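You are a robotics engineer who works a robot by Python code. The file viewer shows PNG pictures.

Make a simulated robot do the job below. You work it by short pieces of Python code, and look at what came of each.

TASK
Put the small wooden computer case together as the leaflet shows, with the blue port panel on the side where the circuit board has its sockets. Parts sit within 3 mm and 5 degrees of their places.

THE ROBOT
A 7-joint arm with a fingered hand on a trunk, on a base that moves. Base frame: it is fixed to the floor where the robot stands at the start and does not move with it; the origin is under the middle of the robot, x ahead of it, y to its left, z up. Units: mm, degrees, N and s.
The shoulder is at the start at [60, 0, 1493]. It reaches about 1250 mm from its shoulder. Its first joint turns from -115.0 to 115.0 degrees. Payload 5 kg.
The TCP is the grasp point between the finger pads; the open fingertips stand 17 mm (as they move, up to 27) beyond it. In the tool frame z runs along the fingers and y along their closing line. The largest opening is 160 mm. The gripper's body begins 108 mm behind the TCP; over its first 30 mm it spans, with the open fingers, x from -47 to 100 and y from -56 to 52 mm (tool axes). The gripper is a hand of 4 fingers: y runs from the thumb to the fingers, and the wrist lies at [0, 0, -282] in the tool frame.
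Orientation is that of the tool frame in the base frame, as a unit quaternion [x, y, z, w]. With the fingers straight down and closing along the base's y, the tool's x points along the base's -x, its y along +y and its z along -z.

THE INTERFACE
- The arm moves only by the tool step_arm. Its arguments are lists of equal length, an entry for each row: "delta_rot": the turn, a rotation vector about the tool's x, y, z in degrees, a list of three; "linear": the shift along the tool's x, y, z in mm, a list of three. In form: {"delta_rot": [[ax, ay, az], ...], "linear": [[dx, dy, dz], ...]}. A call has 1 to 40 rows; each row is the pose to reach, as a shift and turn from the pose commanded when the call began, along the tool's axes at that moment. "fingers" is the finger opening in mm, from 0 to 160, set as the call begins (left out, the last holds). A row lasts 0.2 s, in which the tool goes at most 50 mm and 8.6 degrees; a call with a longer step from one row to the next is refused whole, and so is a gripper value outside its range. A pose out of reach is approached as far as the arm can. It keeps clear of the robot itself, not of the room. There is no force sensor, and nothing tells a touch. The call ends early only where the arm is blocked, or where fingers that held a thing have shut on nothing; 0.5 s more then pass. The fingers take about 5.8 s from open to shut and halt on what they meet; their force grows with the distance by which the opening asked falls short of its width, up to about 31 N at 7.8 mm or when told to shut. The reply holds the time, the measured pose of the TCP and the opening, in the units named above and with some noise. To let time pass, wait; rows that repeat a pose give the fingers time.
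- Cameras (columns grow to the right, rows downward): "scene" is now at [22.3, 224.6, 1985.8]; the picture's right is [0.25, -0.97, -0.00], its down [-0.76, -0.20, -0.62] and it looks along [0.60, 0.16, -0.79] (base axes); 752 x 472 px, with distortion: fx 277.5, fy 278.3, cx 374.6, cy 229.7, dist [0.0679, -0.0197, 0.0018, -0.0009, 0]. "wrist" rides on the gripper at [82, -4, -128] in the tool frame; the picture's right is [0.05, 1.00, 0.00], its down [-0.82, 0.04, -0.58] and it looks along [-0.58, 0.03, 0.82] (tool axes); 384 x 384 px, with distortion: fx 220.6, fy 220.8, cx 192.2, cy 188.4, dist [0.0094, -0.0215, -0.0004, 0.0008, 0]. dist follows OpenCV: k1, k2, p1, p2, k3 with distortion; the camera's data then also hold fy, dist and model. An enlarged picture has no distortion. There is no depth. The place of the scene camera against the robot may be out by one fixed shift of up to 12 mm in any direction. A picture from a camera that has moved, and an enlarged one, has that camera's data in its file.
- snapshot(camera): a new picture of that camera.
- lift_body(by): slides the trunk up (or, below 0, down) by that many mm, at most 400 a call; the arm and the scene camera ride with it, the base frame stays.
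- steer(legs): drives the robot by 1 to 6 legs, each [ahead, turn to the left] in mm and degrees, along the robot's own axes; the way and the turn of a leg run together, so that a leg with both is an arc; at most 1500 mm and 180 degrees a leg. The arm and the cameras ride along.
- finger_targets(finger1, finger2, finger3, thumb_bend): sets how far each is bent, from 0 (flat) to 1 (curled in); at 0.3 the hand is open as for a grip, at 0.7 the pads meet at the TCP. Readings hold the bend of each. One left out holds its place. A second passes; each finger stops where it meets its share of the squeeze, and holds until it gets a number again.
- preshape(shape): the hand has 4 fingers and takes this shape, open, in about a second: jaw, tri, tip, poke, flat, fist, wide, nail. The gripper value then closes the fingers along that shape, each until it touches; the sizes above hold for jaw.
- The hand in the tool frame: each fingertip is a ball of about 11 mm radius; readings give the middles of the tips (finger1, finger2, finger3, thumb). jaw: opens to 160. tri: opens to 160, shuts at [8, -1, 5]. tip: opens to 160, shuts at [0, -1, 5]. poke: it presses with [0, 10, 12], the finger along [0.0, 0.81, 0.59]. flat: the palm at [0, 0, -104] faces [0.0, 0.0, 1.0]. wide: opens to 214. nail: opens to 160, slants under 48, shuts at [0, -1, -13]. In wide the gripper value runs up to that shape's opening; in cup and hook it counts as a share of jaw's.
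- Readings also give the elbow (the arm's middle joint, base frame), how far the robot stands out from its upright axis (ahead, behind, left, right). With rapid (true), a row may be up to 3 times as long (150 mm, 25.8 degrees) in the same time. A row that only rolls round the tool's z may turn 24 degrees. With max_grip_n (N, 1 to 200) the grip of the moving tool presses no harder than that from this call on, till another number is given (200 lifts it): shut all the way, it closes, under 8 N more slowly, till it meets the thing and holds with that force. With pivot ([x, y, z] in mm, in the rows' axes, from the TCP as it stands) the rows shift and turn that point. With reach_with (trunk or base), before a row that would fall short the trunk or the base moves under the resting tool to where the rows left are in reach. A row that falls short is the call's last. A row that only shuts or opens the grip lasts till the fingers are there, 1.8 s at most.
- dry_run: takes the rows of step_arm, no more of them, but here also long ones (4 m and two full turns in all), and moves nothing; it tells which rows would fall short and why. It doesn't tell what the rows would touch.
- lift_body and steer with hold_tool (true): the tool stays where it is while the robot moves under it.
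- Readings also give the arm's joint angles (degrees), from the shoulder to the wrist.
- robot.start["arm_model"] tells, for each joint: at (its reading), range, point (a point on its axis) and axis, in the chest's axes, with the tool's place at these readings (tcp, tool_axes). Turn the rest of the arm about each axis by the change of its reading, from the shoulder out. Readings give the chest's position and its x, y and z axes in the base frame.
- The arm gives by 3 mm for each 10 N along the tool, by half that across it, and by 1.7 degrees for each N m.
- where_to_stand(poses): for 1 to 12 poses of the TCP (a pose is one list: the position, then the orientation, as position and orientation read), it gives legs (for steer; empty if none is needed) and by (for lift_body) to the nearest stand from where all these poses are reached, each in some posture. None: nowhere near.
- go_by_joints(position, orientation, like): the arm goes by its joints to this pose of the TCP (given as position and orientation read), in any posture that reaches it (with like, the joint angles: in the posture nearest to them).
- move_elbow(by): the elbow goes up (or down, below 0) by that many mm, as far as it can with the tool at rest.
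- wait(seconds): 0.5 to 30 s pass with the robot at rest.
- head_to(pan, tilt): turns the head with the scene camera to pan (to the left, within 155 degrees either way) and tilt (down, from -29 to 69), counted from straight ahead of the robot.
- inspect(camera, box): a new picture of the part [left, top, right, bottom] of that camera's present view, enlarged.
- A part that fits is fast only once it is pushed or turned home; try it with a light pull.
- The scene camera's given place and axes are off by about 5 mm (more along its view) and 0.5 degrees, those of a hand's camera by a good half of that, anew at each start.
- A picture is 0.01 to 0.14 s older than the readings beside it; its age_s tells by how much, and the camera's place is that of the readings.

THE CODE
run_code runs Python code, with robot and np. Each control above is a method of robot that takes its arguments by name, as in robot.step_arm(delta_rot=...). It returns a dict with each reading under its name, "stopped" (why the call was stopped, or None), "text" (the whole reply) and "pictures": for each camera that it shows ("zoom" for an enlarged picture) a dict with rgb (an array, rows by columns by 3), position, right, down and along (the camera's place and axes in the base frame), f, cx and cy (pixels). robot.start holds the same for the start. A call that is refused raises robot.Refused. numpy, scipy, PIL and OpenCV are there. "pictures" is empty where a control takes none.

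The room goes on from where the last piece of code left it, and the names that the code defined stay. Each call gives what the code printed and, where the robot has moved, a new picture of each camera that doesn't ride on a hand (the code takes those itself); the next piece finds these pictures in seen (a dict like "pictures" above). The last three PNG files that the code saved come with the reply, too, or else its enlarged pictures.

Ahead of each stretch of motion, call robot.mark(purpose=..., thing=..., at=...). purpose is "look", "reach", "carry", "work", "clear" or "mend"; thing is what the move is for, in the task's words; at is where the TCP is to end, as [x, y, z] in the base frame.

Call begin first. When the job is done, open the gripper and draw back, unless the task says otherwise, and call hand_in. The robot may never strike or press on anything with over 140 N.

Request:
begin()

```text
The code runs in /workdir/runs/start0.
clock: 0.0
position: [519.6, -306.8, 1102.2]
orientation: [-0.001, 1.0, 0.001, 0.0]
gripper_width: 159.9
shape: jaw
bend: [0.3, 0.3, 0.3, 0.3]
fingertips: [[29.8, 89.8, 7.0], [-0.4, 90.1, 6.6], [-30.0, 90.5, 6.7], [-0.5, -91.4, 4.5]]
joint angles: [39.1, 45.2, 6.5, 118.9, -16.2, 16.7, -109.0]
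elbow: [360.3, -238.9, 1813.3]
trunk travel left (down, up): [-848.0, 142.0]
robot x, y, heading: [-0.0, -0.7, -0.0]
stands out: [582.0, 310.0, 350.0, 414.0]
chest position: [0.4, -0.1, 1492.3]
chest axes: [[1.0, 0.0, -0.0001], [0.0, 1.0, 0.0001], [0.0001, -0.0001, 1.0]]
head pan, tilt: [14.7, 51.8]
at 0 s; pictures: scene
```

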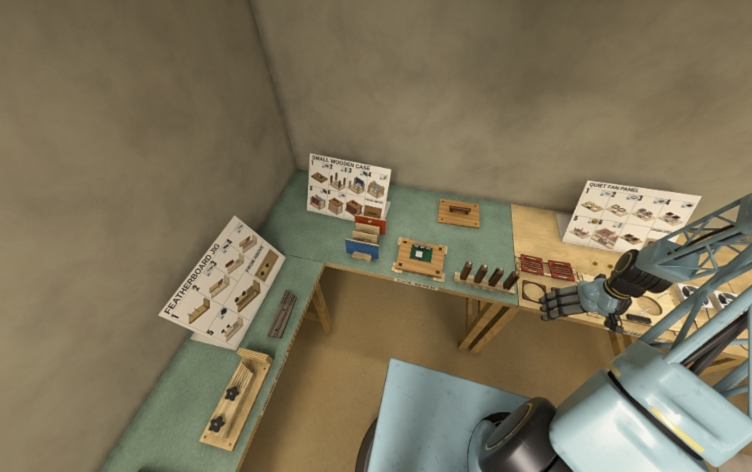

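```python
print(robot.start.keys())
print(robot.start['arm_model'])
r=robot.inspect(camera='scene',box=[300,145,400,230])
z=r['pictures']['zoom']; print({k:(v if k!='rgb' else v.shape) for k,v in z.items()})
r=robot.inspect(camera='scene',box=[335,205,455,295])
r=robot.inspect(camera='scene',box=[420,185,540,305])
```

```text
dict_keys(['stopped', 'text', 'clock', 'position', 'orientation', 'gripper_width', 'shape', 'bend', 'fingertips', 'joint angles', 'elbow', 'trunk travel left (down, up)', 'robot x, y, heading', 'stands out', 'chest position', 'chest axes', 'head pan, tilt', 'pictures', 'arm_model'])
{'at': [39.13, 45.22, 6.46, 118.93, -16.19, 16.67, -109.03], 'range': [[-112.0, 112.0], [-18.0, 155.0], [-147.0, 147.0], [2.0, 147.0], [-164.0, 164.0], [-115.0, 115.0], [-172.0, 172.0]], 'point': [[59.9, 0.1, -99.9], [59.9, 0.1, 0.1], [142.3, -67.0, 105.6], [361.2, -238.8, 321.3], [434.9, -276.9, 191.9], [519.8, -306.2, -108.2], [519.8, -306.2, -178.2]], 'axis': [[0.0001, -0.0001, -1.0], [0.631, 0.7757, 0.0], [0.5505, -0.4478, 0.7045], [0.5655, 0.8209, 0.0799], [0.2711, -0.0936, -0.958], [0.3259, 0.9454, -0.0001], [0.0, -0.0001, -1.0]], 'slides': [False, False, False, False, False, False, False], 'tcp': [519.8, -306.2, -390.0], 'tool_axes': [[-1.0, -0.0001, 0.0], [-0.0001, 1.0, -0.0001], [0.0, -0.0001, -1.0]]}
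{'position': array([  22.3,  224.6, 1985.8]), 'right': array([ 2.536e-01, -9.673e-01, -1.000e-04]), 'down': array([-0.7599, -0.1992, -0.6188]), 'along': array([ 0.5986,  0.157 , -0.7855]), 'f': 1551.4, 'cx': 512.4, 'cy': 469.7, 'age_s': 0.103, 'rgb': (472, 752, 3)}
at 0 s; pictures: 002_zoom.png, 003_zoom.png, 004_zoom.png
```

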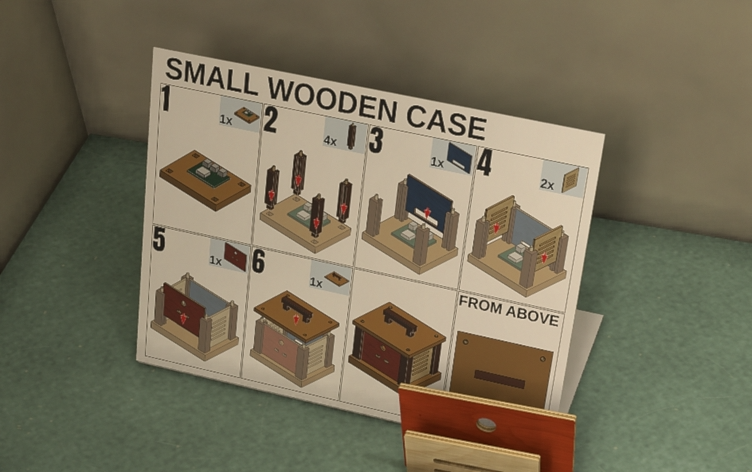

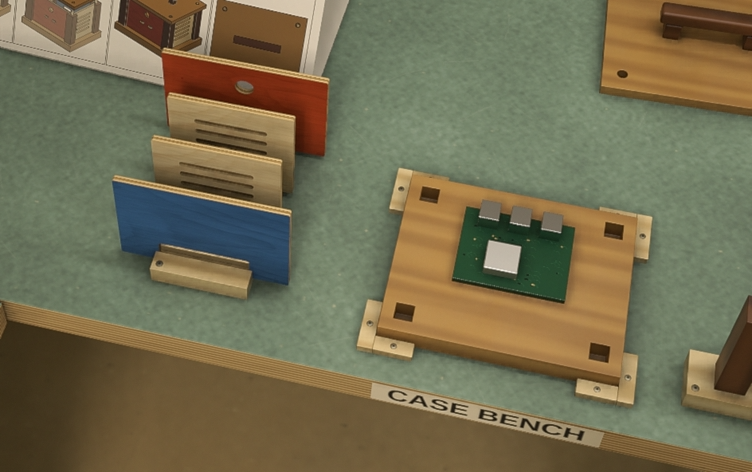

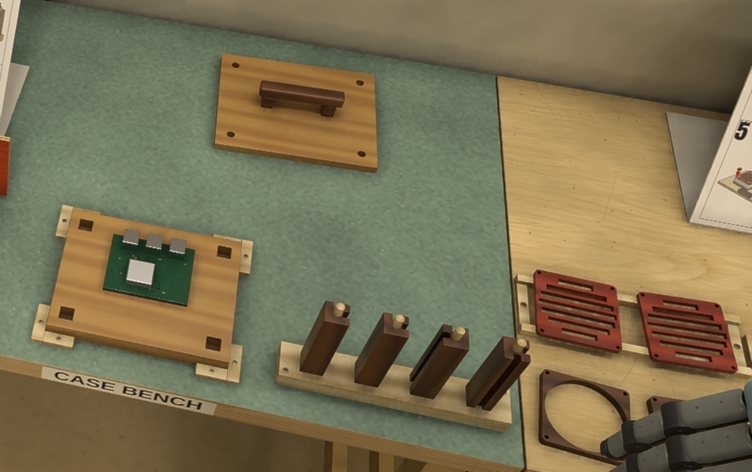

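```python
from PIL import Image
import cv2
Z={}
def zoom(box,cam='scene',name=None):
    r=robot.inspect(camera=cam,box=box); z=r['pictures']['zoom']
    if name: Z[name]=z
    return z
zoom([305,155,355,195],name='l1');zoom([345,162,395,202],name='l2');zoom([303,185,365,225],name='l3')
```

```text
at 0 s; pictures: 005_zoom.png, 006_zoom.png, 007_zoom.png
```

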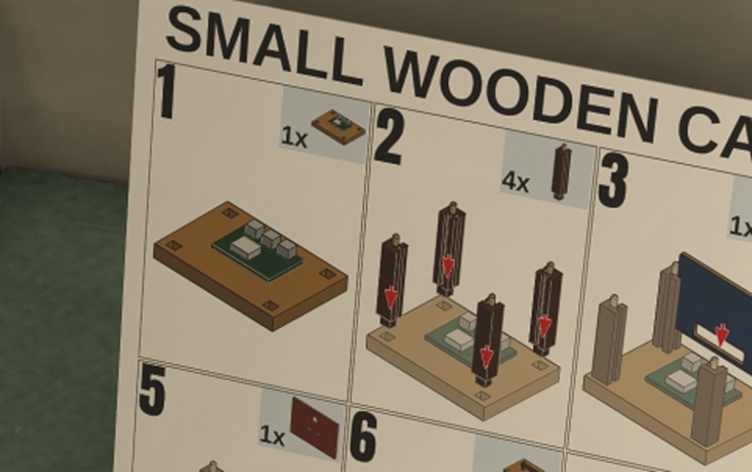

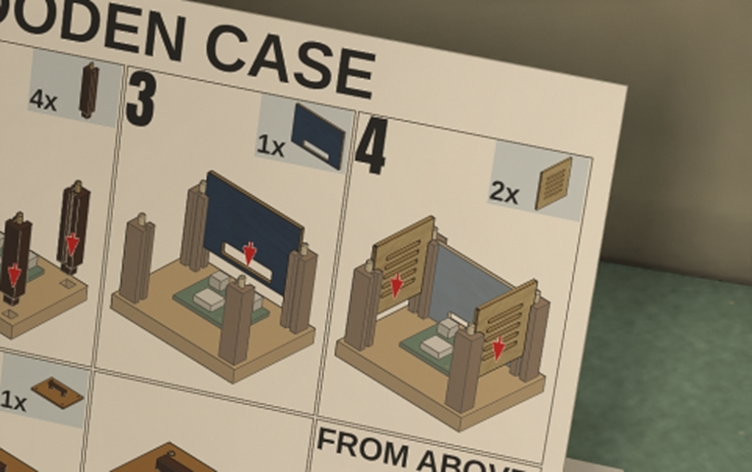

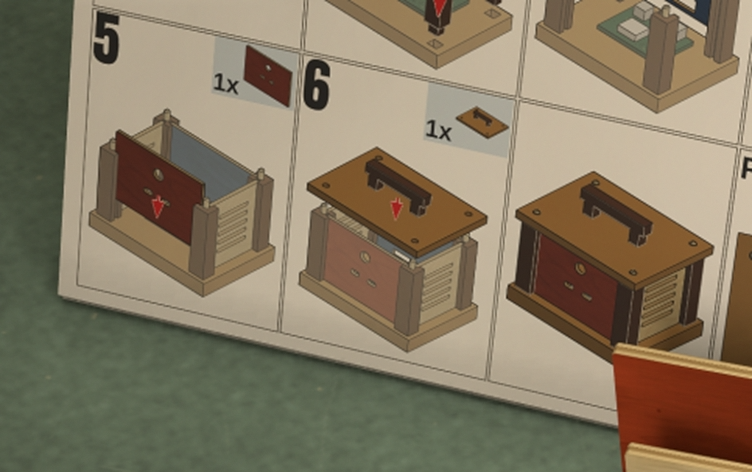

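```python
zoom([450,252,525,298],name='posts');zoom([387,232,452,285],name='base');zoom([340,210,395,265],name='rack')
```

```text
at 0 s; pictures: 008_zoom.png, 009_zoom.png, 010_zoom.png
```

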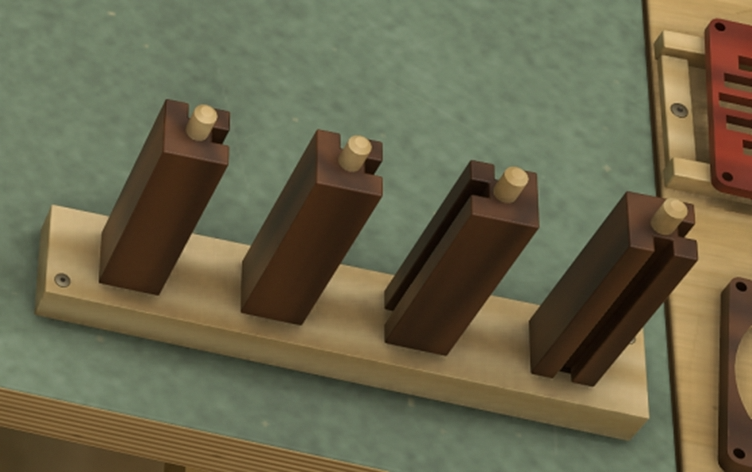

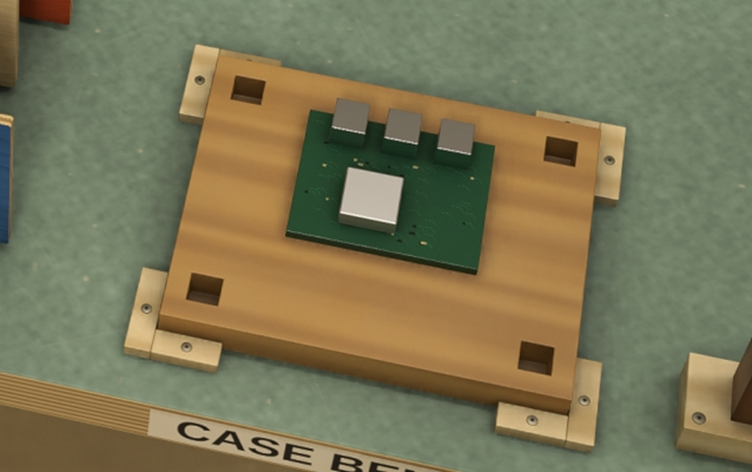

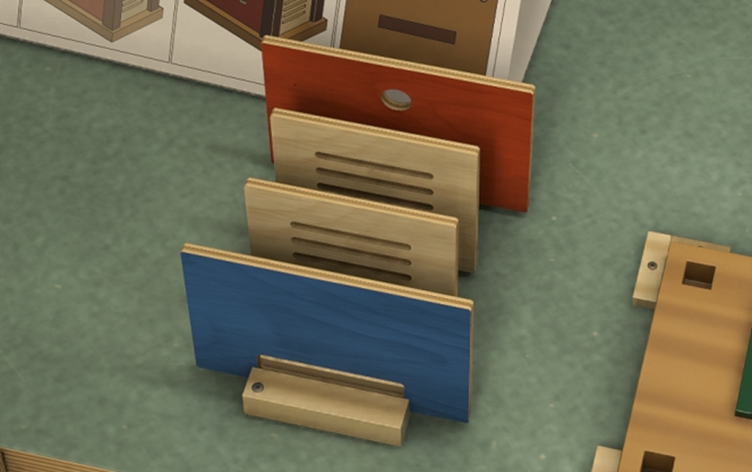

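```python
zoom([461,256,491,276],name='p12');zoom([491,262,523,282],name='p34');zoom([432,192,487,232],name='lid')
for k in Z: print(k,{a:b for a,b in Z[k].items() if a!='rgb'})
```

```text
l1 {'position': array([  22.3,  224.6, 1985.8]), 'right': array([ 2.536e-01, -9.673e-01, -1.000e-04]), 'down': array([-0.7599, -0.1992, -0.6188]), 'along': array([ 0.5986,  0.157 , -0.7855]), 'f': 3294.1, 'cx': 902.4, 'cy': 880.2, 'age_s': 0.103}
l2 {'position': array([  22.3,  224.6, 1985.8]), 'right': array([ 2.536e-01, -9.673e-01, -1.000e-04]), 'down': array([-0.7599, -0.1992, -0.6188]), 'along': array([ 0.5986,  0.157 , -0.7855]), 'f': 3294.1, 'cx': 430.3, 'cy': 798.7, 'age_s': 0.103}
l3 {'position': array([  22.3,  224.6, 1985.8]), 'right': array([ 2.536e-01, -9.673e-01, -1.000e-04]), 'down': array([-0.7599, -0.1992, -0.6188]), 'along': array([ 0.5986,  0.157 , -0.7855]), 'f': 3281.0, 'cx': 853.5, 'cy': 526.6, 'age_s': 0.103}
posts {'position': array([  22.3,  224.6, 1985.8]), 'right': array([ 2.536e-01, -9.673e-01, -1.000e-04]), 'down': array([-0.7599, -0.1992, -0.6188]), 'along': array([ 0.5986,  0.157 , -0.7855]), 'f': 2853.3, 'cx': -768.4, 'cy': -222.8, 'age_s': 0.103}
base {'position': array([  22.3,  224.6, 1985.8]), 'right': array([ 2.536e-01, -9.673e-01, -1.000e-04]), 'down': array([-0.7599, -0.1992, -0.6188]), 'along': array([ 0.5986,  0.157 , -0.7855]), 'f': 2484.1, 'cx': -24.6, 'cy': -19.9, 'age_s': 0.103}
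rack {'position': array([  22.3,  224.6, 1985.8]), 'right': array([ 2.536e-01, -9.673e-01, -1.000e-04]), 'down': array([-0.7599, -0.1992, -0.6188]), 'along': array([ 0.5986,  0.157 , -0.7855]), 'f': 2387.5, 'cx': 436.7, 'cy': 169.1, 'age_s': 0.103}
p12 {'position': array([  22.3,  224.6, 1985.8]), 'right': array([ 2.536e-01, -9.673e-01, -1.000e-04]), 'down': array([-0.7599, -0.1992, -0.6188]), 'along': array([ 0.5986,  0.157 , -0.7855]), 'f': 4478.1, 'cx': -1244.7, 'cy': -341.7, 'age_s': 0.103}
p34 {'position': array([  22.3,  224.6, 1985.8]), 'right': array([ 2.536e-01, -9.673e-01, -1.000e-04]), 'down': array([-0.7599, -0.1992, -0.6188]), 'along': array([ 0.5986,  0.157 , -0.7855]), 'f': 4478.1, 'cx': -1728.4, 'cy': -432.8, 'age_s': 0.103}
lid {'position': array([  22.3,  224.6, 1985.8]), 'right': array([ 2.536e-01, -9.673e-01, -1.000e-04]), 'down': array([-0.7599, -0.1992, -0.6188]), 'along': array([ 0.5986,  0.157 , -0.7855]), 'f': 3287.5, 'cx': -623.0, 'cy': 444.3, 'age_s': 0.103}
at 0 s; pictures: 011_zoom.png, 012_zoom.png, 013_zoom.png
```

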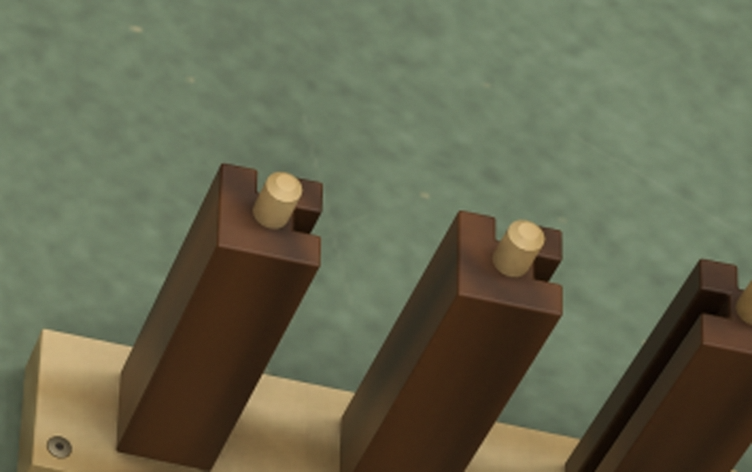

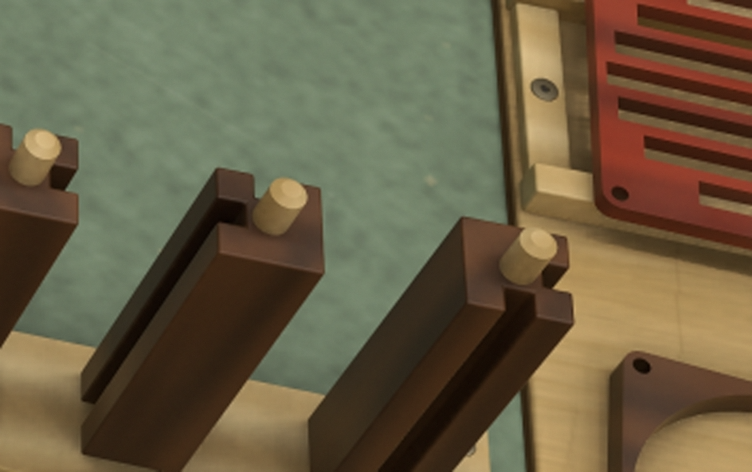

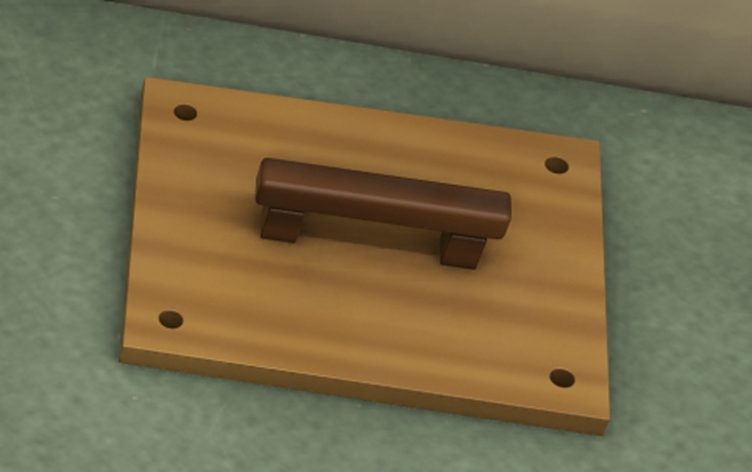

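```python
r=robot.snapshot(camera='wrist'); w=r['pictures']['wrist']; Z['w0']=w
print({a:b for a,b in w.items() if a!='rgb'})
Image.fromarray(w['rgb']).resize((1152,1152),Image.LANCZOS).save('w0.png')
print(r['text'])
s=robot.start['pictures']['scene'];print({a:b for a,b in s.items() if a!='rgb'})
```

```text
{'position': array([ 437.4, -310.4, 1230.6]), 'right': array([-0.0512,  0.9987, -0.001 ]), 'down': array([0.8145, 0.0423, 0.5788]), 'along': array([ 0.578 ,  0.0287, -0.8156]), 'f': 220.6, 'cx': 192.2, 'cy': 188.4, 'fy': 220.8, 'dist': array([ 0.0094, -0.0215, -0.0004,  0.0008,  0.    ]), 'model': 'radial', 'age_s': 0.115}
taken
{'position': array([  22.3,  224.6, 1985.8]), 'right': array([ 2.536e-01, -9.673e-01, -1.000e-04]), 'down': array([-0.7599, -0.1992, -0.6188]), 'along': array([ 0.5986,  0.157 , -0.7855]), 'f': 277.5, 'cx': 374.6, 'cy': 229.7, 'fy': 278.3, 'dist': array([ 0.0679, -0.0197,  0.0018, -0.0009,  0.    ]), 'model': 'radial', 'age_s': 0.103}
at 0 s; pictures: w0.png
```

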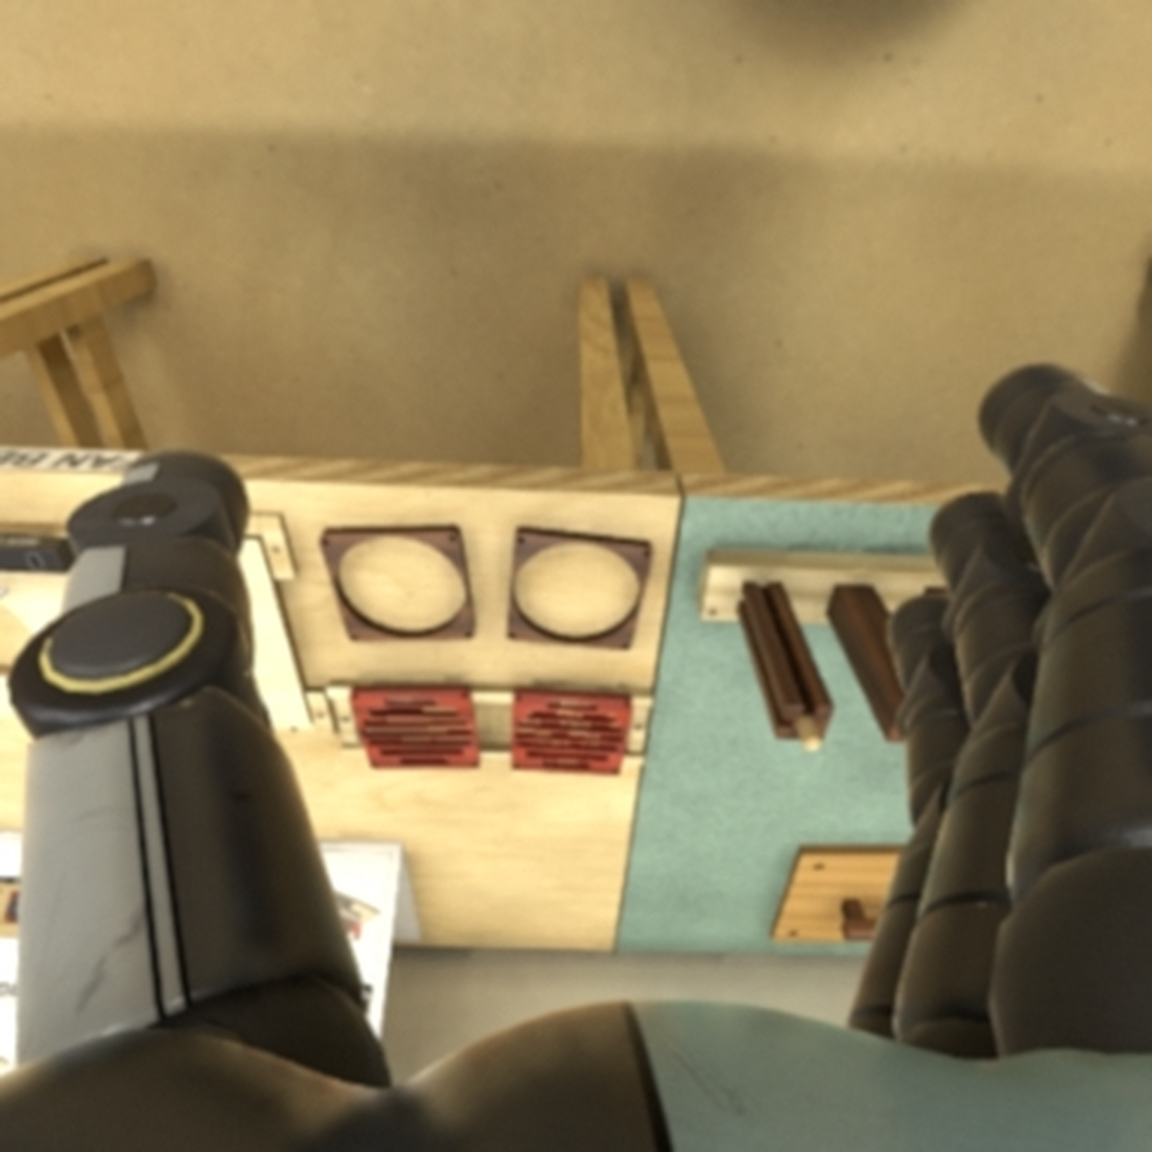

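```python
from scipy.spatial.transform import Rotation as Rot
def ray(c,u,v):
    if 'dist' in c:
        K=np.array([[c['f'],0,c['cx']],[0,c['fy'],c['cy']],[0,0,1]])
        x,y=cv2.undistortPoints(np.array([[[u,v]]],float),K,np.array(c['dist']))[0,0]
    else:
        x=(u-c['cx'])/c['f'];y=(v-c['cy'])/c['f']
    d=np.array(c['along'])+x*np.array(c['right'])+y*np.array(c['down'])
    return np.array(c['position'],float),d/np.linalg.norm(d)
def onz(c,u,v,z):
    o,d=ray(c,u,v);return o+d*(z-o[2])/d[2]
def tri(*obs):
    A=np.zeros((3,3));b=np.zeros(3);R=[]
    for c,u,v in obs:
        o,d=ray(c,u,v);M=np.eye(3)-np.outer(d,d);A+=M;b+=M@o;R.append((o,M))
    p=np.linalg.solve(A,b)
    return p,[round(float(np.linalg.norm(M@(p-o))),2) for o,M in R]
def proj(c,p):
    q=np.array(p,float)-c['position'];zz=q@c['along']
    return np.stack([c['cx']+c['f']*(q@c['right'])/zz,c['cy']+c.get('fy',c['f'])*(q@c['down'])/zz],-1)
np.set_printoptions(precision=2,suppress=True,linewidth=160)
def show(z,name,s=2):
    im=Image.fromarray(z['rgb']);im.resize((im.width*s,im.height*s),Image.BICUBIC).save(name+'.png')
for n,b in [('w0a',[215,160,310,255]),('w0b',[240,265,304,329]),('w0c',[100,165,220,285])]:
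    z=zoom(b,'wrist',n);print(z['rgb'].shape,z['f']);show(z,n)
```

```text
(384, 384, 3) 892.5
(384, 384, 3) 1312.3
(384, 384, 3) 705.4
at 0 s; pictures: w0a.png, w0b.png, w0c.png
```

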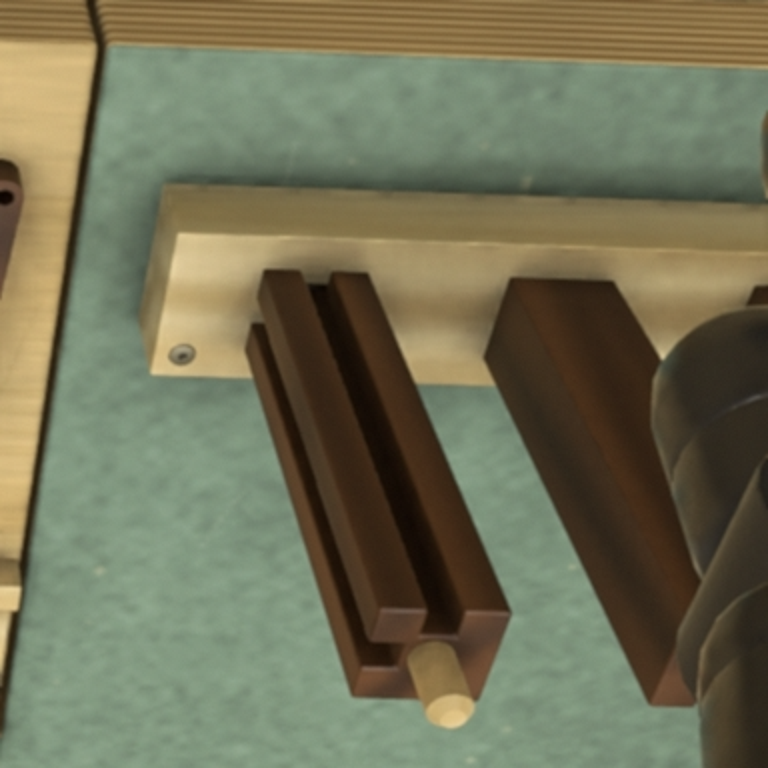

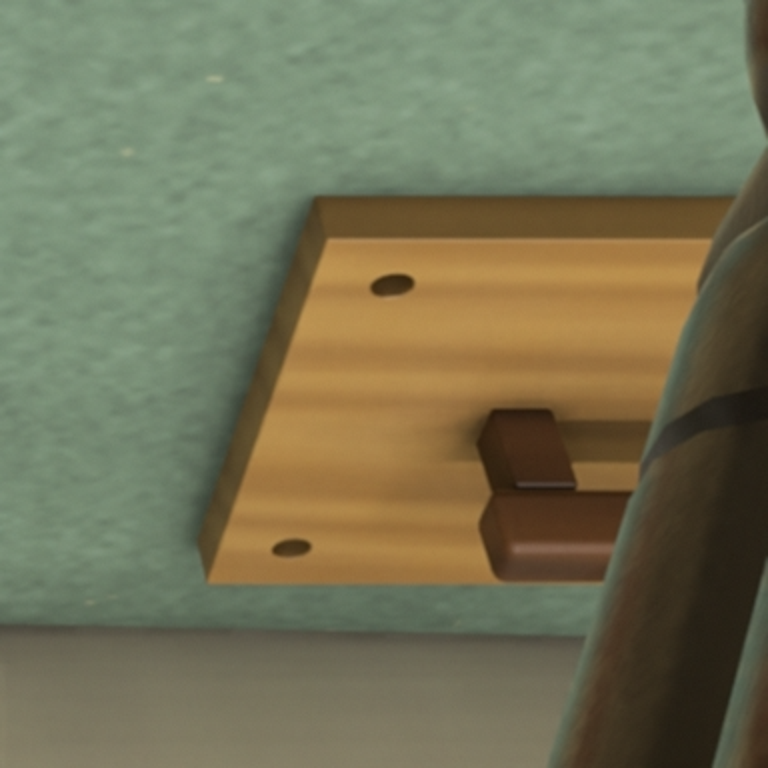

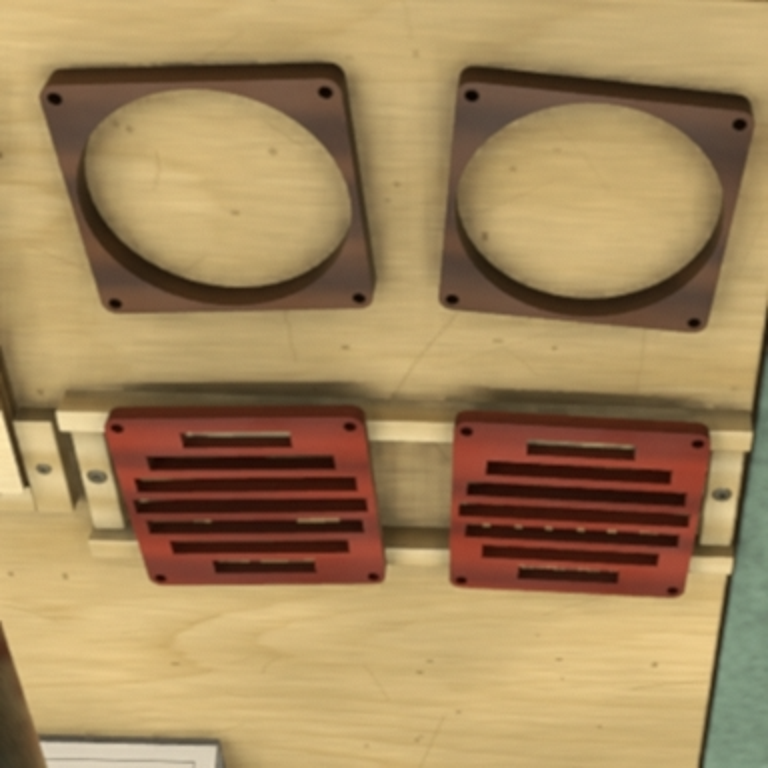

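```python
def W(n,u,v,s=2): return (Z[n],(u+.5)/s-.5,(v+.5)/s-.5)
def S(n,u,v): return (Z[n],u,v)
pairs={'pin4':(S('p34',538,243),W('w0a',450,714)),
'p4 top near-left':(S('p34',468,303),W('w0a',510,613)),
'p4 top near-right':(S('p34',573,323),W('w0a',381,608)),
'p4 top far-right':(S('p34',567,237),W('w0a',353,696)),
'p4 bot near-left':(S('posts',532,373),W('w0a',368,273)),
'p4 bot near-right':(S('posts',593,386),W('w0a',264,270)),
'p3 bot nl':(S('posts',385,342),W('w0a',613,281)),
'p3 bot nr':(S('posts',446,355),W('w0a',511,279)),
'rack top nr':(S('posts',649,418),W('w0a',178,233)),
'rack bot nr':(S('posts',629,440),W('w0a',164,184)),
'lid hole nr':(S('lid',562,378),W('w0b',392,285)),
'lid hole fr':(S('lid',556,165),W('w0b',291,548)),
'lid top nr':(S('lid',610,419),W('w0b',328,238)),
'lid bot nr':(S('lid',604,435),W('w0b',316,197)),
'lid top fr':(S('lid',599,141),W('w0b',208,583)),
'screw':(S('p34',544,89),W('w0c',722,494)),
'redhole':(S('p34',620,193),W('w0c',698,443)),
'framehole':(S('p34',642,366),W('w0c',694,323)),
}
for k,v in pairs.items(): print(k,*tri(*v))
```

```text
pin4 [ 701.41 -177.69 1009.11] [1.11, 1.11]
p4 top near-left [ 688.35 -165.54  995.51] [1.35, 1.35]
p4 top near-right [ 688.87 -190.39  995.35] [1.67, 1.67]
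p4 top far-right [ 714.   -190.15  995.43] [1.63, 1.63]
p4 bot near-left [ 687.62 -165.63  887.83] [1.24, 1.24]
p4 bot near-right [ 688.4  -190.5   887.18] [1.17, 1.17]
p3 bot nl [ 687.2  -105.9   887.29] [1.14, 1.14]
p3 bot nr [ 687.45 -130.82  887.63] [0.99, 0.99]
rack top nr [ 679.3  -212.77  886.6 ] [1.37, 1.37]
rack bot nr [ 679.44 -212.67  865.41] [1.28, 1.28]
lid hole nr [1035.76  -45.02  875.02] [0.02, 0.02]
lid hole fr [1166.3   -38.01  874.44] [0.48, 0.48]
lid top nr [1017.07  -65.73  874.98] [0.42, 0.42]
lid bot nr [1016.27  -66.09  864.85] [0.49, 0.49]
lid top fr [1186.45  -56.59  874.79] [0.4, 0.4]
screw [ 853.28 -239.86  868.39] [1.08, 1.08]
redhole [ 813.4  -253.7   880.52] [1.42, 1.42]
framehole [ 762.14 -259.41  873.73] [1.35, 1.35]
at 0 s; pictures: none, as the robot has not moved
```

```python
def vert(c,top,bot,zb):
    pb=onz(c,*bot,zb);o,d=ray(c,*top)
    t=((pb-o)[:2]@d[:2])/(d[:2]@d[:2]);return pb,o+t*d
b=Z['base']
print('base nr',vert(b,(571,398),(568,415),865))
for zt in (885,887):
  for k,uv in dict(nl=(205.5,289.5),nr=(536.5,357.5),fl=(248.5,90),fr=(560.5,151),cnl=(159,315),cnr=(571,398),cfl=(219,53),cfr=(600,128)).items(): print(zt,k,onz(b,*uv,zt))
p=Z['p12']
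for k,uv in dict(p1nl=(219,247),p1nr=(320,266),p1fl=(222,163),p1fr=(322,183),p2nl=(459,295),p2nr=(562,315),p2fl=(460,211),p2fr=(562,231)).items(): print(k,onz(p,*uv,995.4))
p=Z['p34']
for k,uv in dict(p3nl=(219,253),p3nr=(324,273),p3fl=(217,168),p3fr=(320,188),p4nl=(468,303),p4nr=(573,323),p4fl=(463,216),p4fr=(567,237)).items(): print(k,onz(p,*uv,995.4))
p=Z['lid']
for k,uv in dict(nl=(170.5,319.5),nr=(562,378),fl=(185,112),fr=(556,165)).items(): print('lid',k,onz(p,*uv,875))
p=Z['rack']
for zb in (865,869,873):
  print(zb,'blue L',*vert(p,(181,252),(197,367),zb));print('blue R',*vert(p,(472,308),(468,421),zb))
  print('red R',*vert(p,(534,93),(527,211),zb));print('side2 R',*vert(p,(479,153),(474,272),zb))
```

```text
base nr (array([681.92,  88.39, 865.  ]), array([682.24,  89.98, 881.32]))
885 nl [695.41 278.95 885.  ]
885 nr [698.69 109.76 885.  ]
885 fl [825.14 281.26 885.  ]
885 fr [827.94 112.22 885.  ]
885 cnl [674.59 298.9  885.  ]
885 cnr [680.05  90.42 885.  ]
885 cfl [845.73 301.71 885.  ]
885 cfr [848.36  93.32 885.  ]
887 nl [694.18 278.85 887.  ]
887 nr [697.46 109.97 887.  ]
887 fl [823.69 281.16 887.  ]
887 fr [826.47 112.42 887.  ]
887 cnl [673.41 298.77 887.  ]
887 cnr [678.85  90.67 887.  ]
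887 cfl [844.23 301.57 887.  ]
887 cfr [846.86  93.55 887.  ]
p1nl [686.76  12.83 995.4 ]
p1nr [687.6  -12.34 995.4 ]
p1fl [712.48  13.54 995.4 ]
p1fr [712.88 -11.74 995.4 ]
p2nl [687.89 -46.76 995.4 ]
p2nr [688.54 -72.05 995.4 ]
p2fl [713.3  -46.37 995.4 ]
p2fr [713.81 -71.75 995.4 ]
p3nl [ 688.91 -106.35  995.4 ]
p3nr [ 689.68 -131.74  995.4 ]
p3fl [ 714.24 -106.02  995.4 ]
p3fr [ 714.82 -131.27  995.4 ]
p4nl [ 689.98 -166.29  995.4 ]
p4nr [ 690.75 -191.3   995.4 ]
p4fl [ 715.54 -166.06  995.4 ]
p4fr [ 715.87 -191.16  995.4 ]
lid nl [1026.14  124.15  875.  ]
lid nr [1035.79  -45.04  875.  ]
lid fl [1155.78  131.48  875.  ]
lid fr [1165.14  -37.55  875.  ]
865 blue L [705.6  542.85 865.  ] [705.69 542.67 974.01]
blue R [709.63 387.03 865.  ] [709.85 386.11 973.82]
red R [859.5  389.15 865.  ] [859.63 388.49 973.08]
side2 R [808.64 408.56 865.  ] [808.95 407.23 975.25]
869 blue L [703.17 541.71 869.  ] [703.25 541.53 977.62]
blue R [707.18 386.45 869.  ] [707.4  385.53 977.43]
red R [856.51 388.56 869.  ] [856.64 387.91 976.7 ]
side2 R [805.83 407.9  869.  ] [806.14 406.58 978.86]
873 blue L [700.73 540.58 873.  ] [700.81 540.4  981.23]
blue R [704.73 385.87 873.  ] [704.94 384.96 981.05]
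red R [853.52 387.98 873.  ] [853.65 387.32 980.31]
side2 R [803.03 407.24 873.  ] [803.33 405.93 982.47]
at 0 s; pictures: none, as the robot has not moved
```

```python
R0=np.diag([-1.,1,-1])
def Ry(psi): return Rot.from_euler('z',psi,degrees=True).as_matrix()@R0
def Q(R): return list(Rot.from_matrix(R).as_quat())
poses=[[700,0,975]+Q(Ry(-89)),[703,-179,975]+Q(Ry(1)),[695,279,975]+Q(Ry(-89)),[828,112,1130]+Q(Ry(-89)),[860,465,955]+Q(Ry(-89)),[1096,43,905]+Q(Ry(-87)),[1096,43,1060]+Q(Ry(-87))]
print(robot.where_to_stand(poses=[[float(a) for a in p] for p in poses])['text'])
for n in ('w0','w0a','w0b','w0c'): print(Z[n]['position'],Z[n]['along']*100)
r=robot.snapshot(camera='wrist');print(r.keys())
for zz in (250,350,450): print(onz(s,390,359,zz),onz(s,530,400,zz))
print('bench edge',onz(s,324,264,865),onz(s,518,305,865),onz(s,240,470,865))
```

```text
legs: [[300.0, 0.0]]
by: -100.0
[ 437.4 -310.4 1230.6] [ 57.8    2.87 -81.56]
[ 437.4 -310.4 1230.6] [ 57.8    2.87 -81.56]
[ 437.4 -310.4 1230.6] [ 57.8    2.87 -81.56]
[ 437.4 -310.4 1230.6] [ 57.8    2.87 -81.56]
dict_keys(['stopped', 'text', 'taken', 'pictures'])
[452.77 245.45 250.  ] [ 456.9 -505.1  250. ]
[427.97 244.25 350.  ] [ 431.86 -463.06  350.  ]
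[403.17 243.05 450.  ] [ 406.82 -421.02  450.  ]
bench edge [619.96 625.62 865.  ] [ 643.34 -231.12  865.  ] [-101.64  605.67  865.  ]
at 0 s; pictures: scene
```

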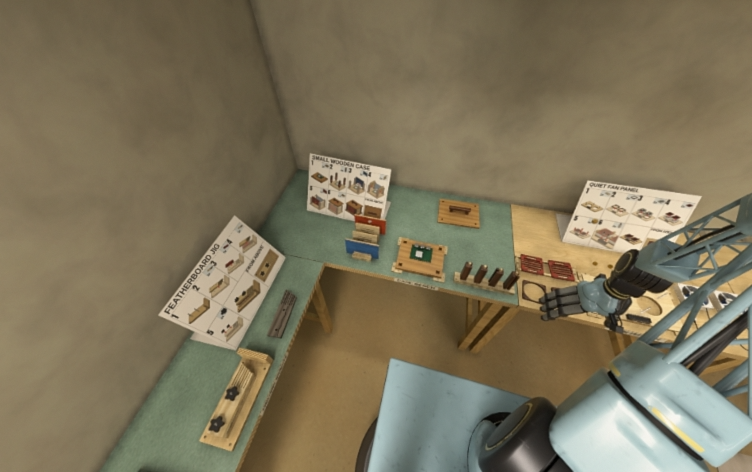

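```python
print('legs',onz(Z['w0'],595/3,283/3,0),onz(s,465,350,0),onz(s,328,332,0))
CP=np.array([520.,-306.5,1102.2]);CR=R0.copy()
def rows(ps,Rs):
    lin=[(CR.T@(np.array(p)-CP)).tolist() for p in ps]
    rot=[Rot.from_matrix(CR.T@R).as_rotvec(degrees=True).tolist() for R in Rs]
    return dict(linear=lin,delta_rot=rot)
for d,h in ((150,300),(150,250),(180,250),(200,250),(200,200)):
    off=np.array([-d,0,h])
    P=[([700,0,1060],-89),([700,0,975],-89),([695,279,975],-89),([703,-179,975],1),([828,112,1130],-89),([860,465,955],-89),([760,280,1080],1),([1096,43,1060],-87),([1096,43,905],-87)]
    r=robot.dry_run(**rows([np.array(p)+off for p,_ in P],[Ry(a) for _,a in P]))
    print(d,h,r['text'])
```

```text
legs [ 704.1  -266.02    0.  ] [ 700.1  -224.66    0.  ] [574.19 706.42   0.  ]
150 300 every row is in reach
fingertips at the last pose, as now bent (base frame): [[1034.0, 78.0, 1199.0], [1036.0, 48.0, 1199.0], [1037.0, 18.0, 1199.0], [854.0, 38.0, 1202.0]]
150 250 every row is in reach
fingertips at the last pose, as now bent (base frame): [[1034.0, 78.0, 1149.0], [1036.0, 48.0, 1149.0], [1037.0, 18.0, 1149.0], [854.0, 38.0, 1152.0]]
180 250 every row is in reach
fingertips at the last pose, as now bent (base frame): [[1004.0, 78.0, 1149.0], [1006.0, 48.0, 1149.0], [1007.0, 18.0, 1149.0], [824.0, 38.0, 1152.0]]
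200 250 every row is in reach
fingertips at the last pose, as now bent (base frame): [[984.0, 78.0, 1149.0], [986.0, 48.0, 1149.0], [987.0, 18.0, 1149.0], [804.0, 38.0, 1152.0]]
200 200 every row is in reach
fingertips at the last pose, as now bent (base frame): [[984.0, 78.0, 1099.0], [986.0, 48.0, 1099.0], [987.0, 18.0, 1099.0], [804.0, 38.0, 1102.0]]
at 0 s; pictures: scene
```

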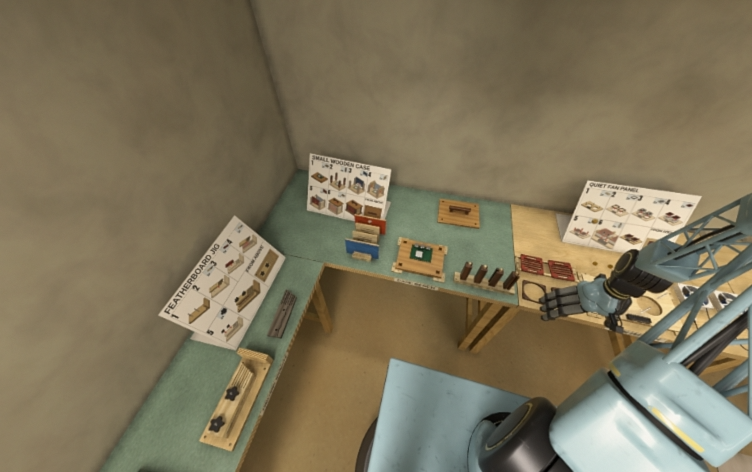

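```python
robot.mark(purpose='reach',thing='first corner post',at=[700,0,975])
r=robot.steer(legs=[[160,0]]);print(r['text'])
r=robot.lift_body(by=-280,hold_tool=True);print(r['text'])
```

```text
clock: 1.9
position: [683.3, -309.8, 1103.8]
orientation: [0.0, 1.0, 0.001, 0.0]
gripper_width: 159.9
shape: jaw
bend: [0.3, 0.3, 0.3, 0.3]
fingertips: [[29.8, 89.8, 7.0], [-0.4, 90.1, 6.6], [-30.0, 90.5, 6.7], [-0.5, -91.4, 4.5]]
joint angles: [39.1, 45.2, 6.5, 118.9, -16.2, 16.7, -109.0]
elbow: [524.4, -239.1, 1817.1]
trunk travel left (down, up): [-848.0, 142.0]
robot x, y, heading: [161.9, 4.0, -0.3]
stands out: [582.0, 310.0, 350.0, 414.0]
chest position: [164.7, 0.2, 1493.5]
chest axes: [[1.0, -0.0023, 0.0003], [0.0023, 1.0, 0.0], [-0.0003, 0.0, 1.0]]
head pan, tilt: [14.7, 51.8]
clock: 6.7
position: [683.7, -309.8, 1103.9]
orientation: [0.0, 1.0, 0.001, 0.0]
gripper_width: 159.9
shape: jaw
bend: [0.3, 0.3, 0.3, 0.3]
fingertips: [[29.9, 90.4, 6.3], [0.0, 90.1, 6.5], [-30.4, 89.6, 6.3], [-0.5, -91.4, 4.5]]
joint angles: [47.4, 18.3, 16.1, 116.6, -7.0, 45.9, -117.3]
elbow: [364.7, -135.7, 1674.5]
trunk travel left (down, up): [-568.0, 422.0]
robot x, y, heading: [161.7, 4.0, -0.3]
stands out: [588.0, 310.0, 350.0, 414.0]
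chest position: [164.7, -0.3, 1213.1]
chest axes: [[1.0, -0.0024, -0.0001], [0.0024, 1.0, 0.0001], [0.0001, -0.0001, 1.0]]
head pan, tilt: [14.7, 51.8]
at 7 s; pictures: scene
```

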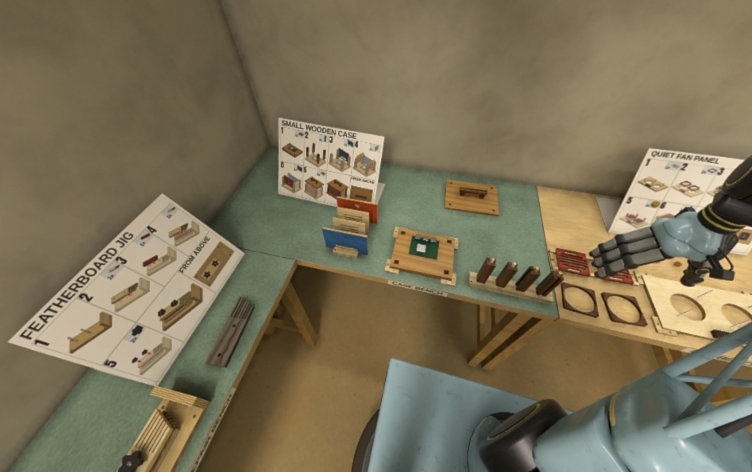

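```python
RD={'t1':r}
Z['s1']=seen['scene']
for n,b in [('base1',[380,222,464,290]),('posts1',[466,252,566,306]),('rack1',[315,193,385,263]),('lid1',[440,176,504,218]),('p12_1',[470,254,526,290]),('p34_1',[510,262,566,300])]:
    z=zoom(b,'scene',n)
for n in ('base1','p12_1','p34_1'): show(Z[n],n)
print({a:b for a,b in Z['base1'].items() if a!='rgb'})
Z['w1']=robot.snapshot(camera='wrist')['pictures']['wrist']
```

```text
{'position': array([ 187.4,  224.2, 1706.6]), 'right': array([ 0.25, -0.97, -0.  ]), 'down': array([-0.76, -0.2 , -0.62]), 'along': array([ 0.6 ,  0.16, -0.79]), 'f': 1937.9, 'cx': 46.9, 'cy': 53.4, 'age_s': 0.111}
at 7 s; pictures: base1.png, p12_1.png, p34_1.png
```

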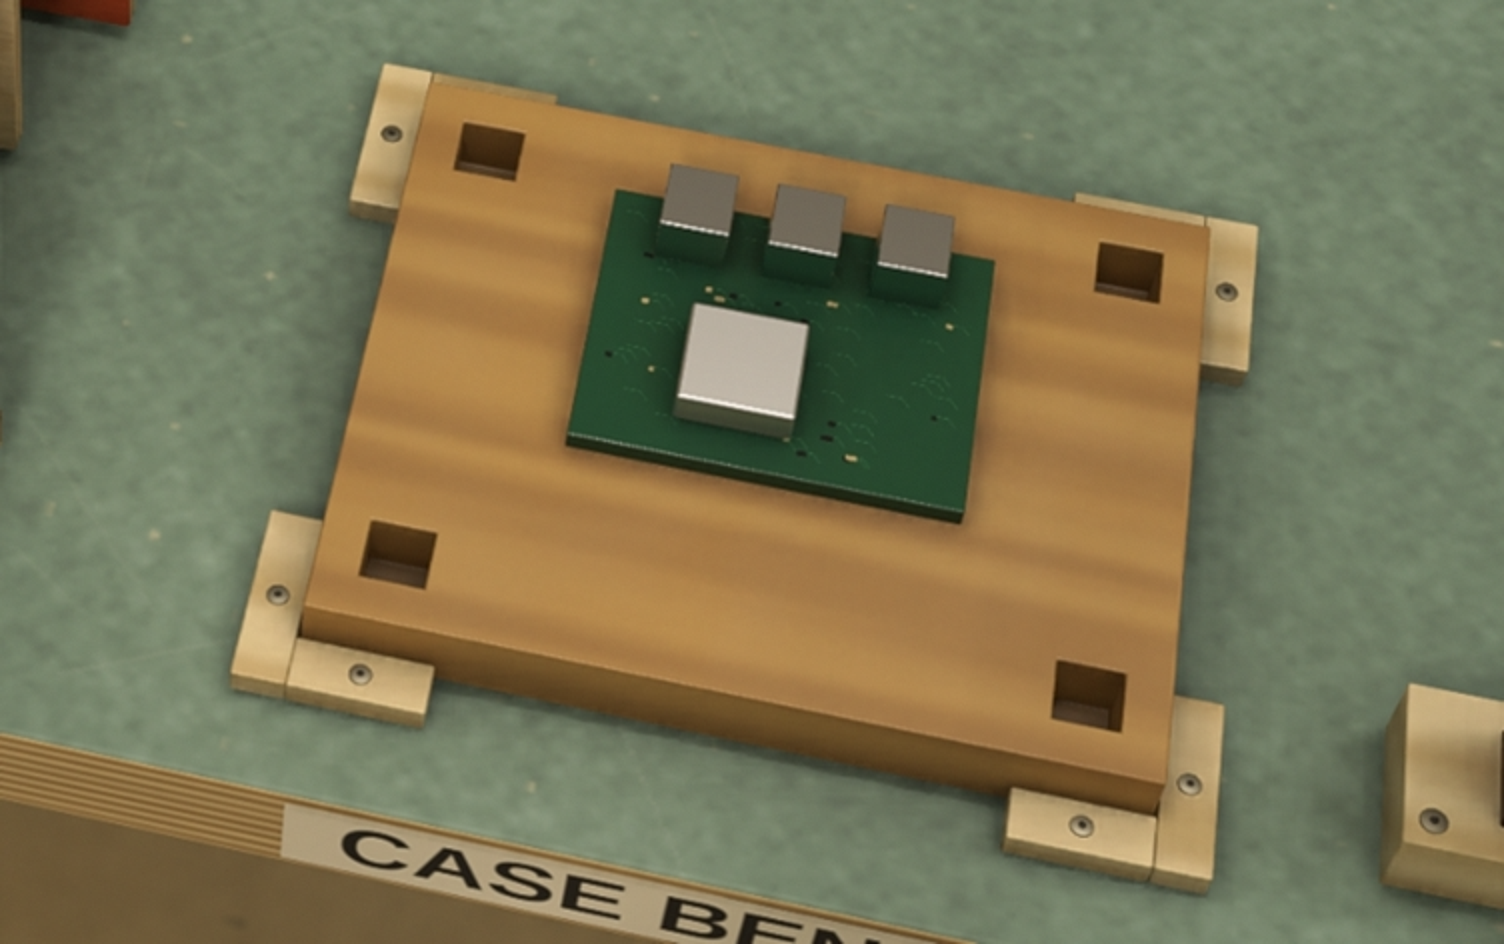

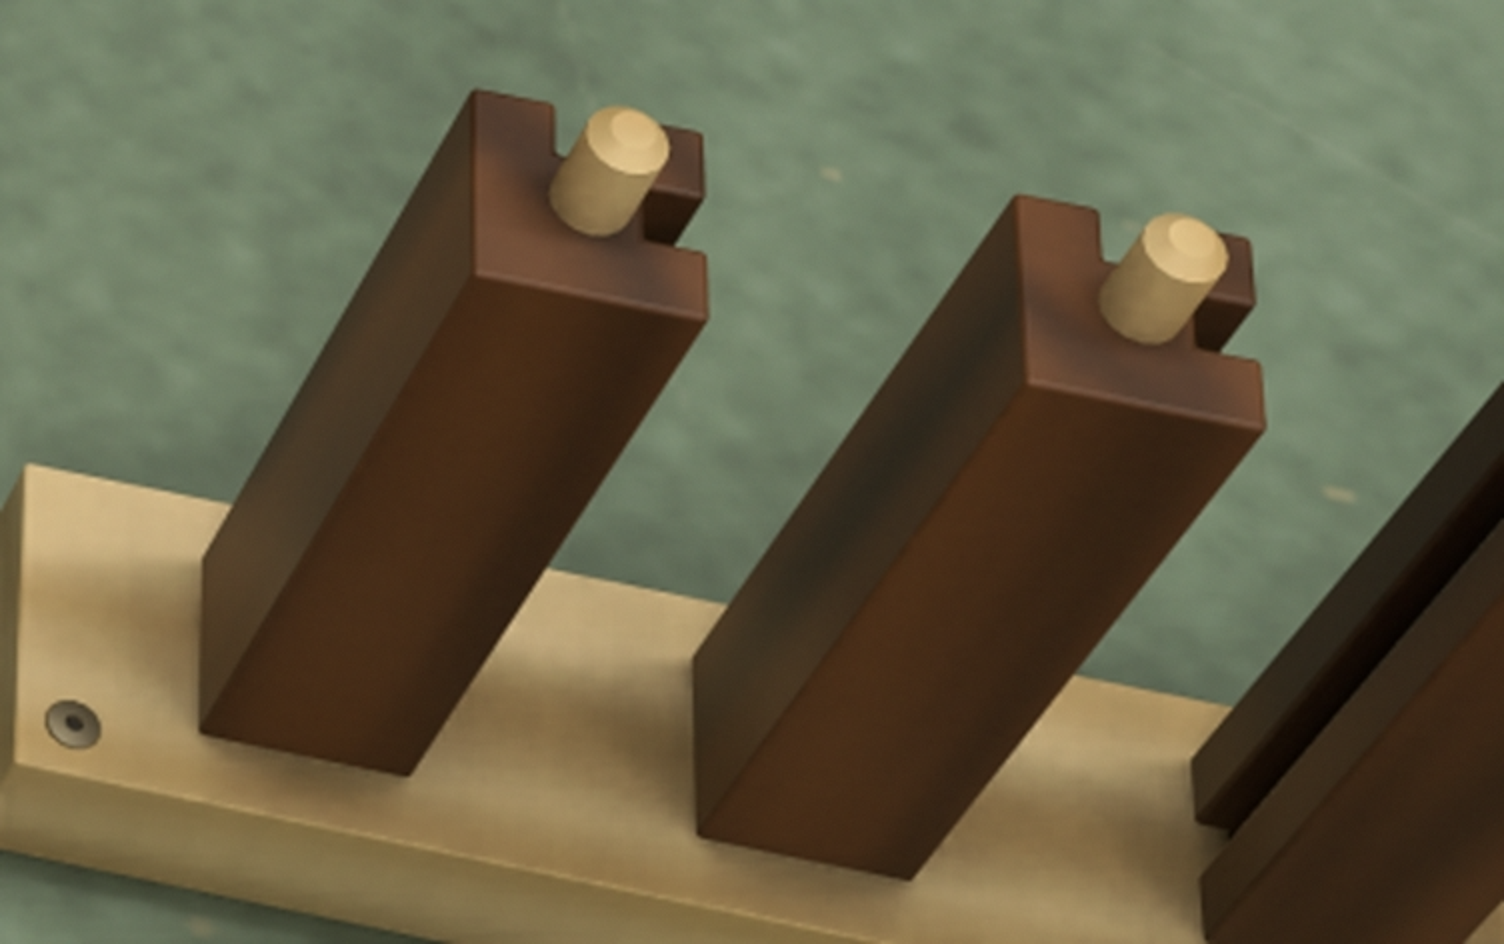

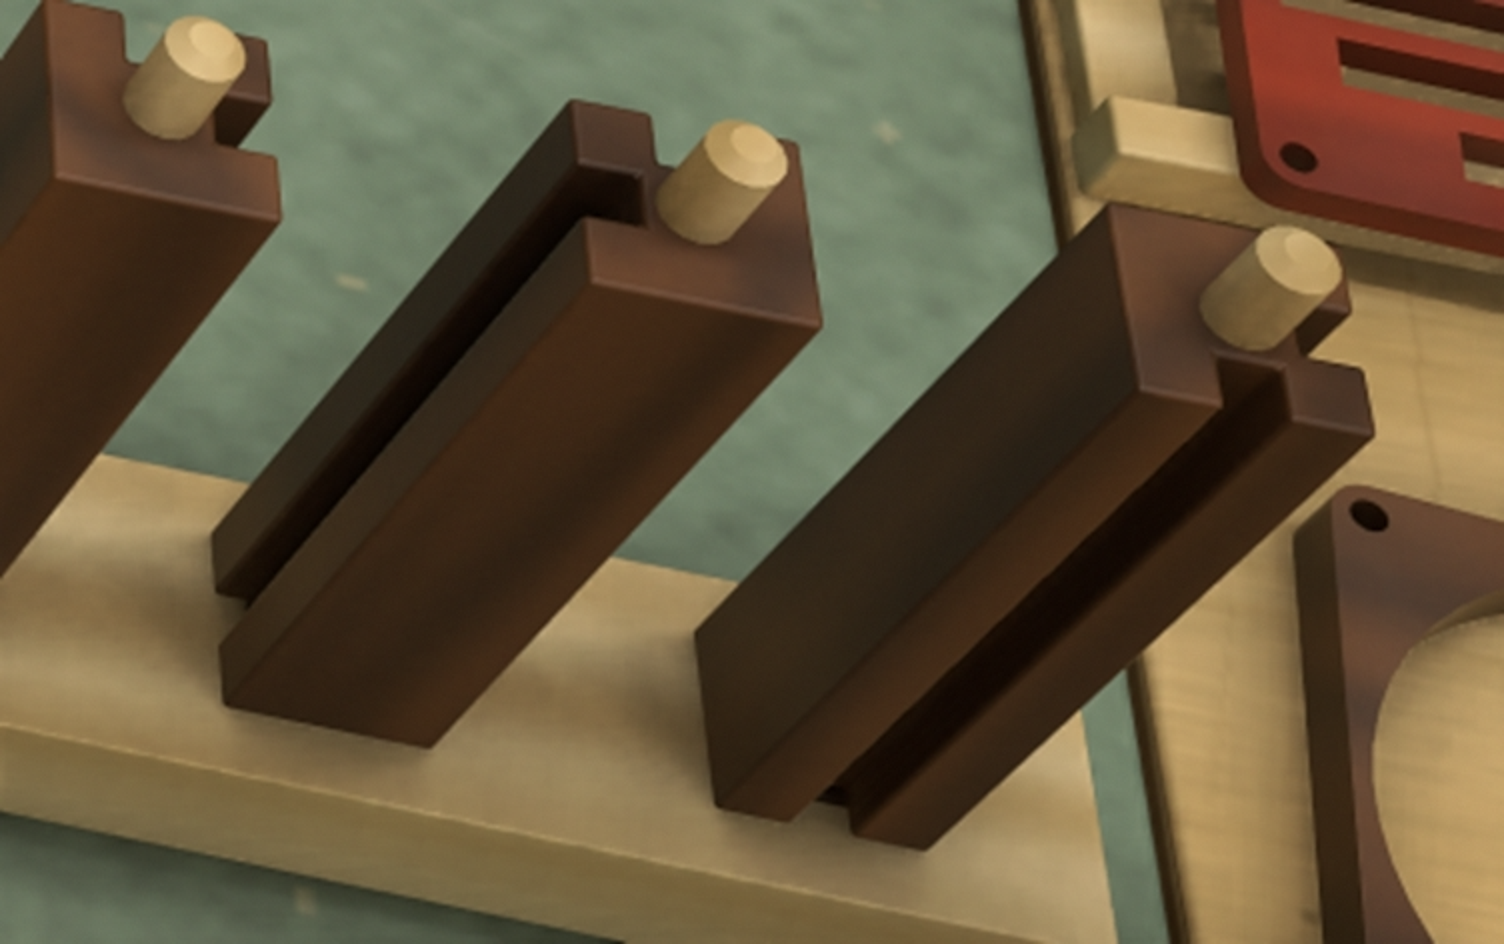

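```python
for n in ('rack1','lid1','w1'): show(Z[n],n)
```

```text
at 7 s; pictures: rack1.png, lid1.png, w1.png
```

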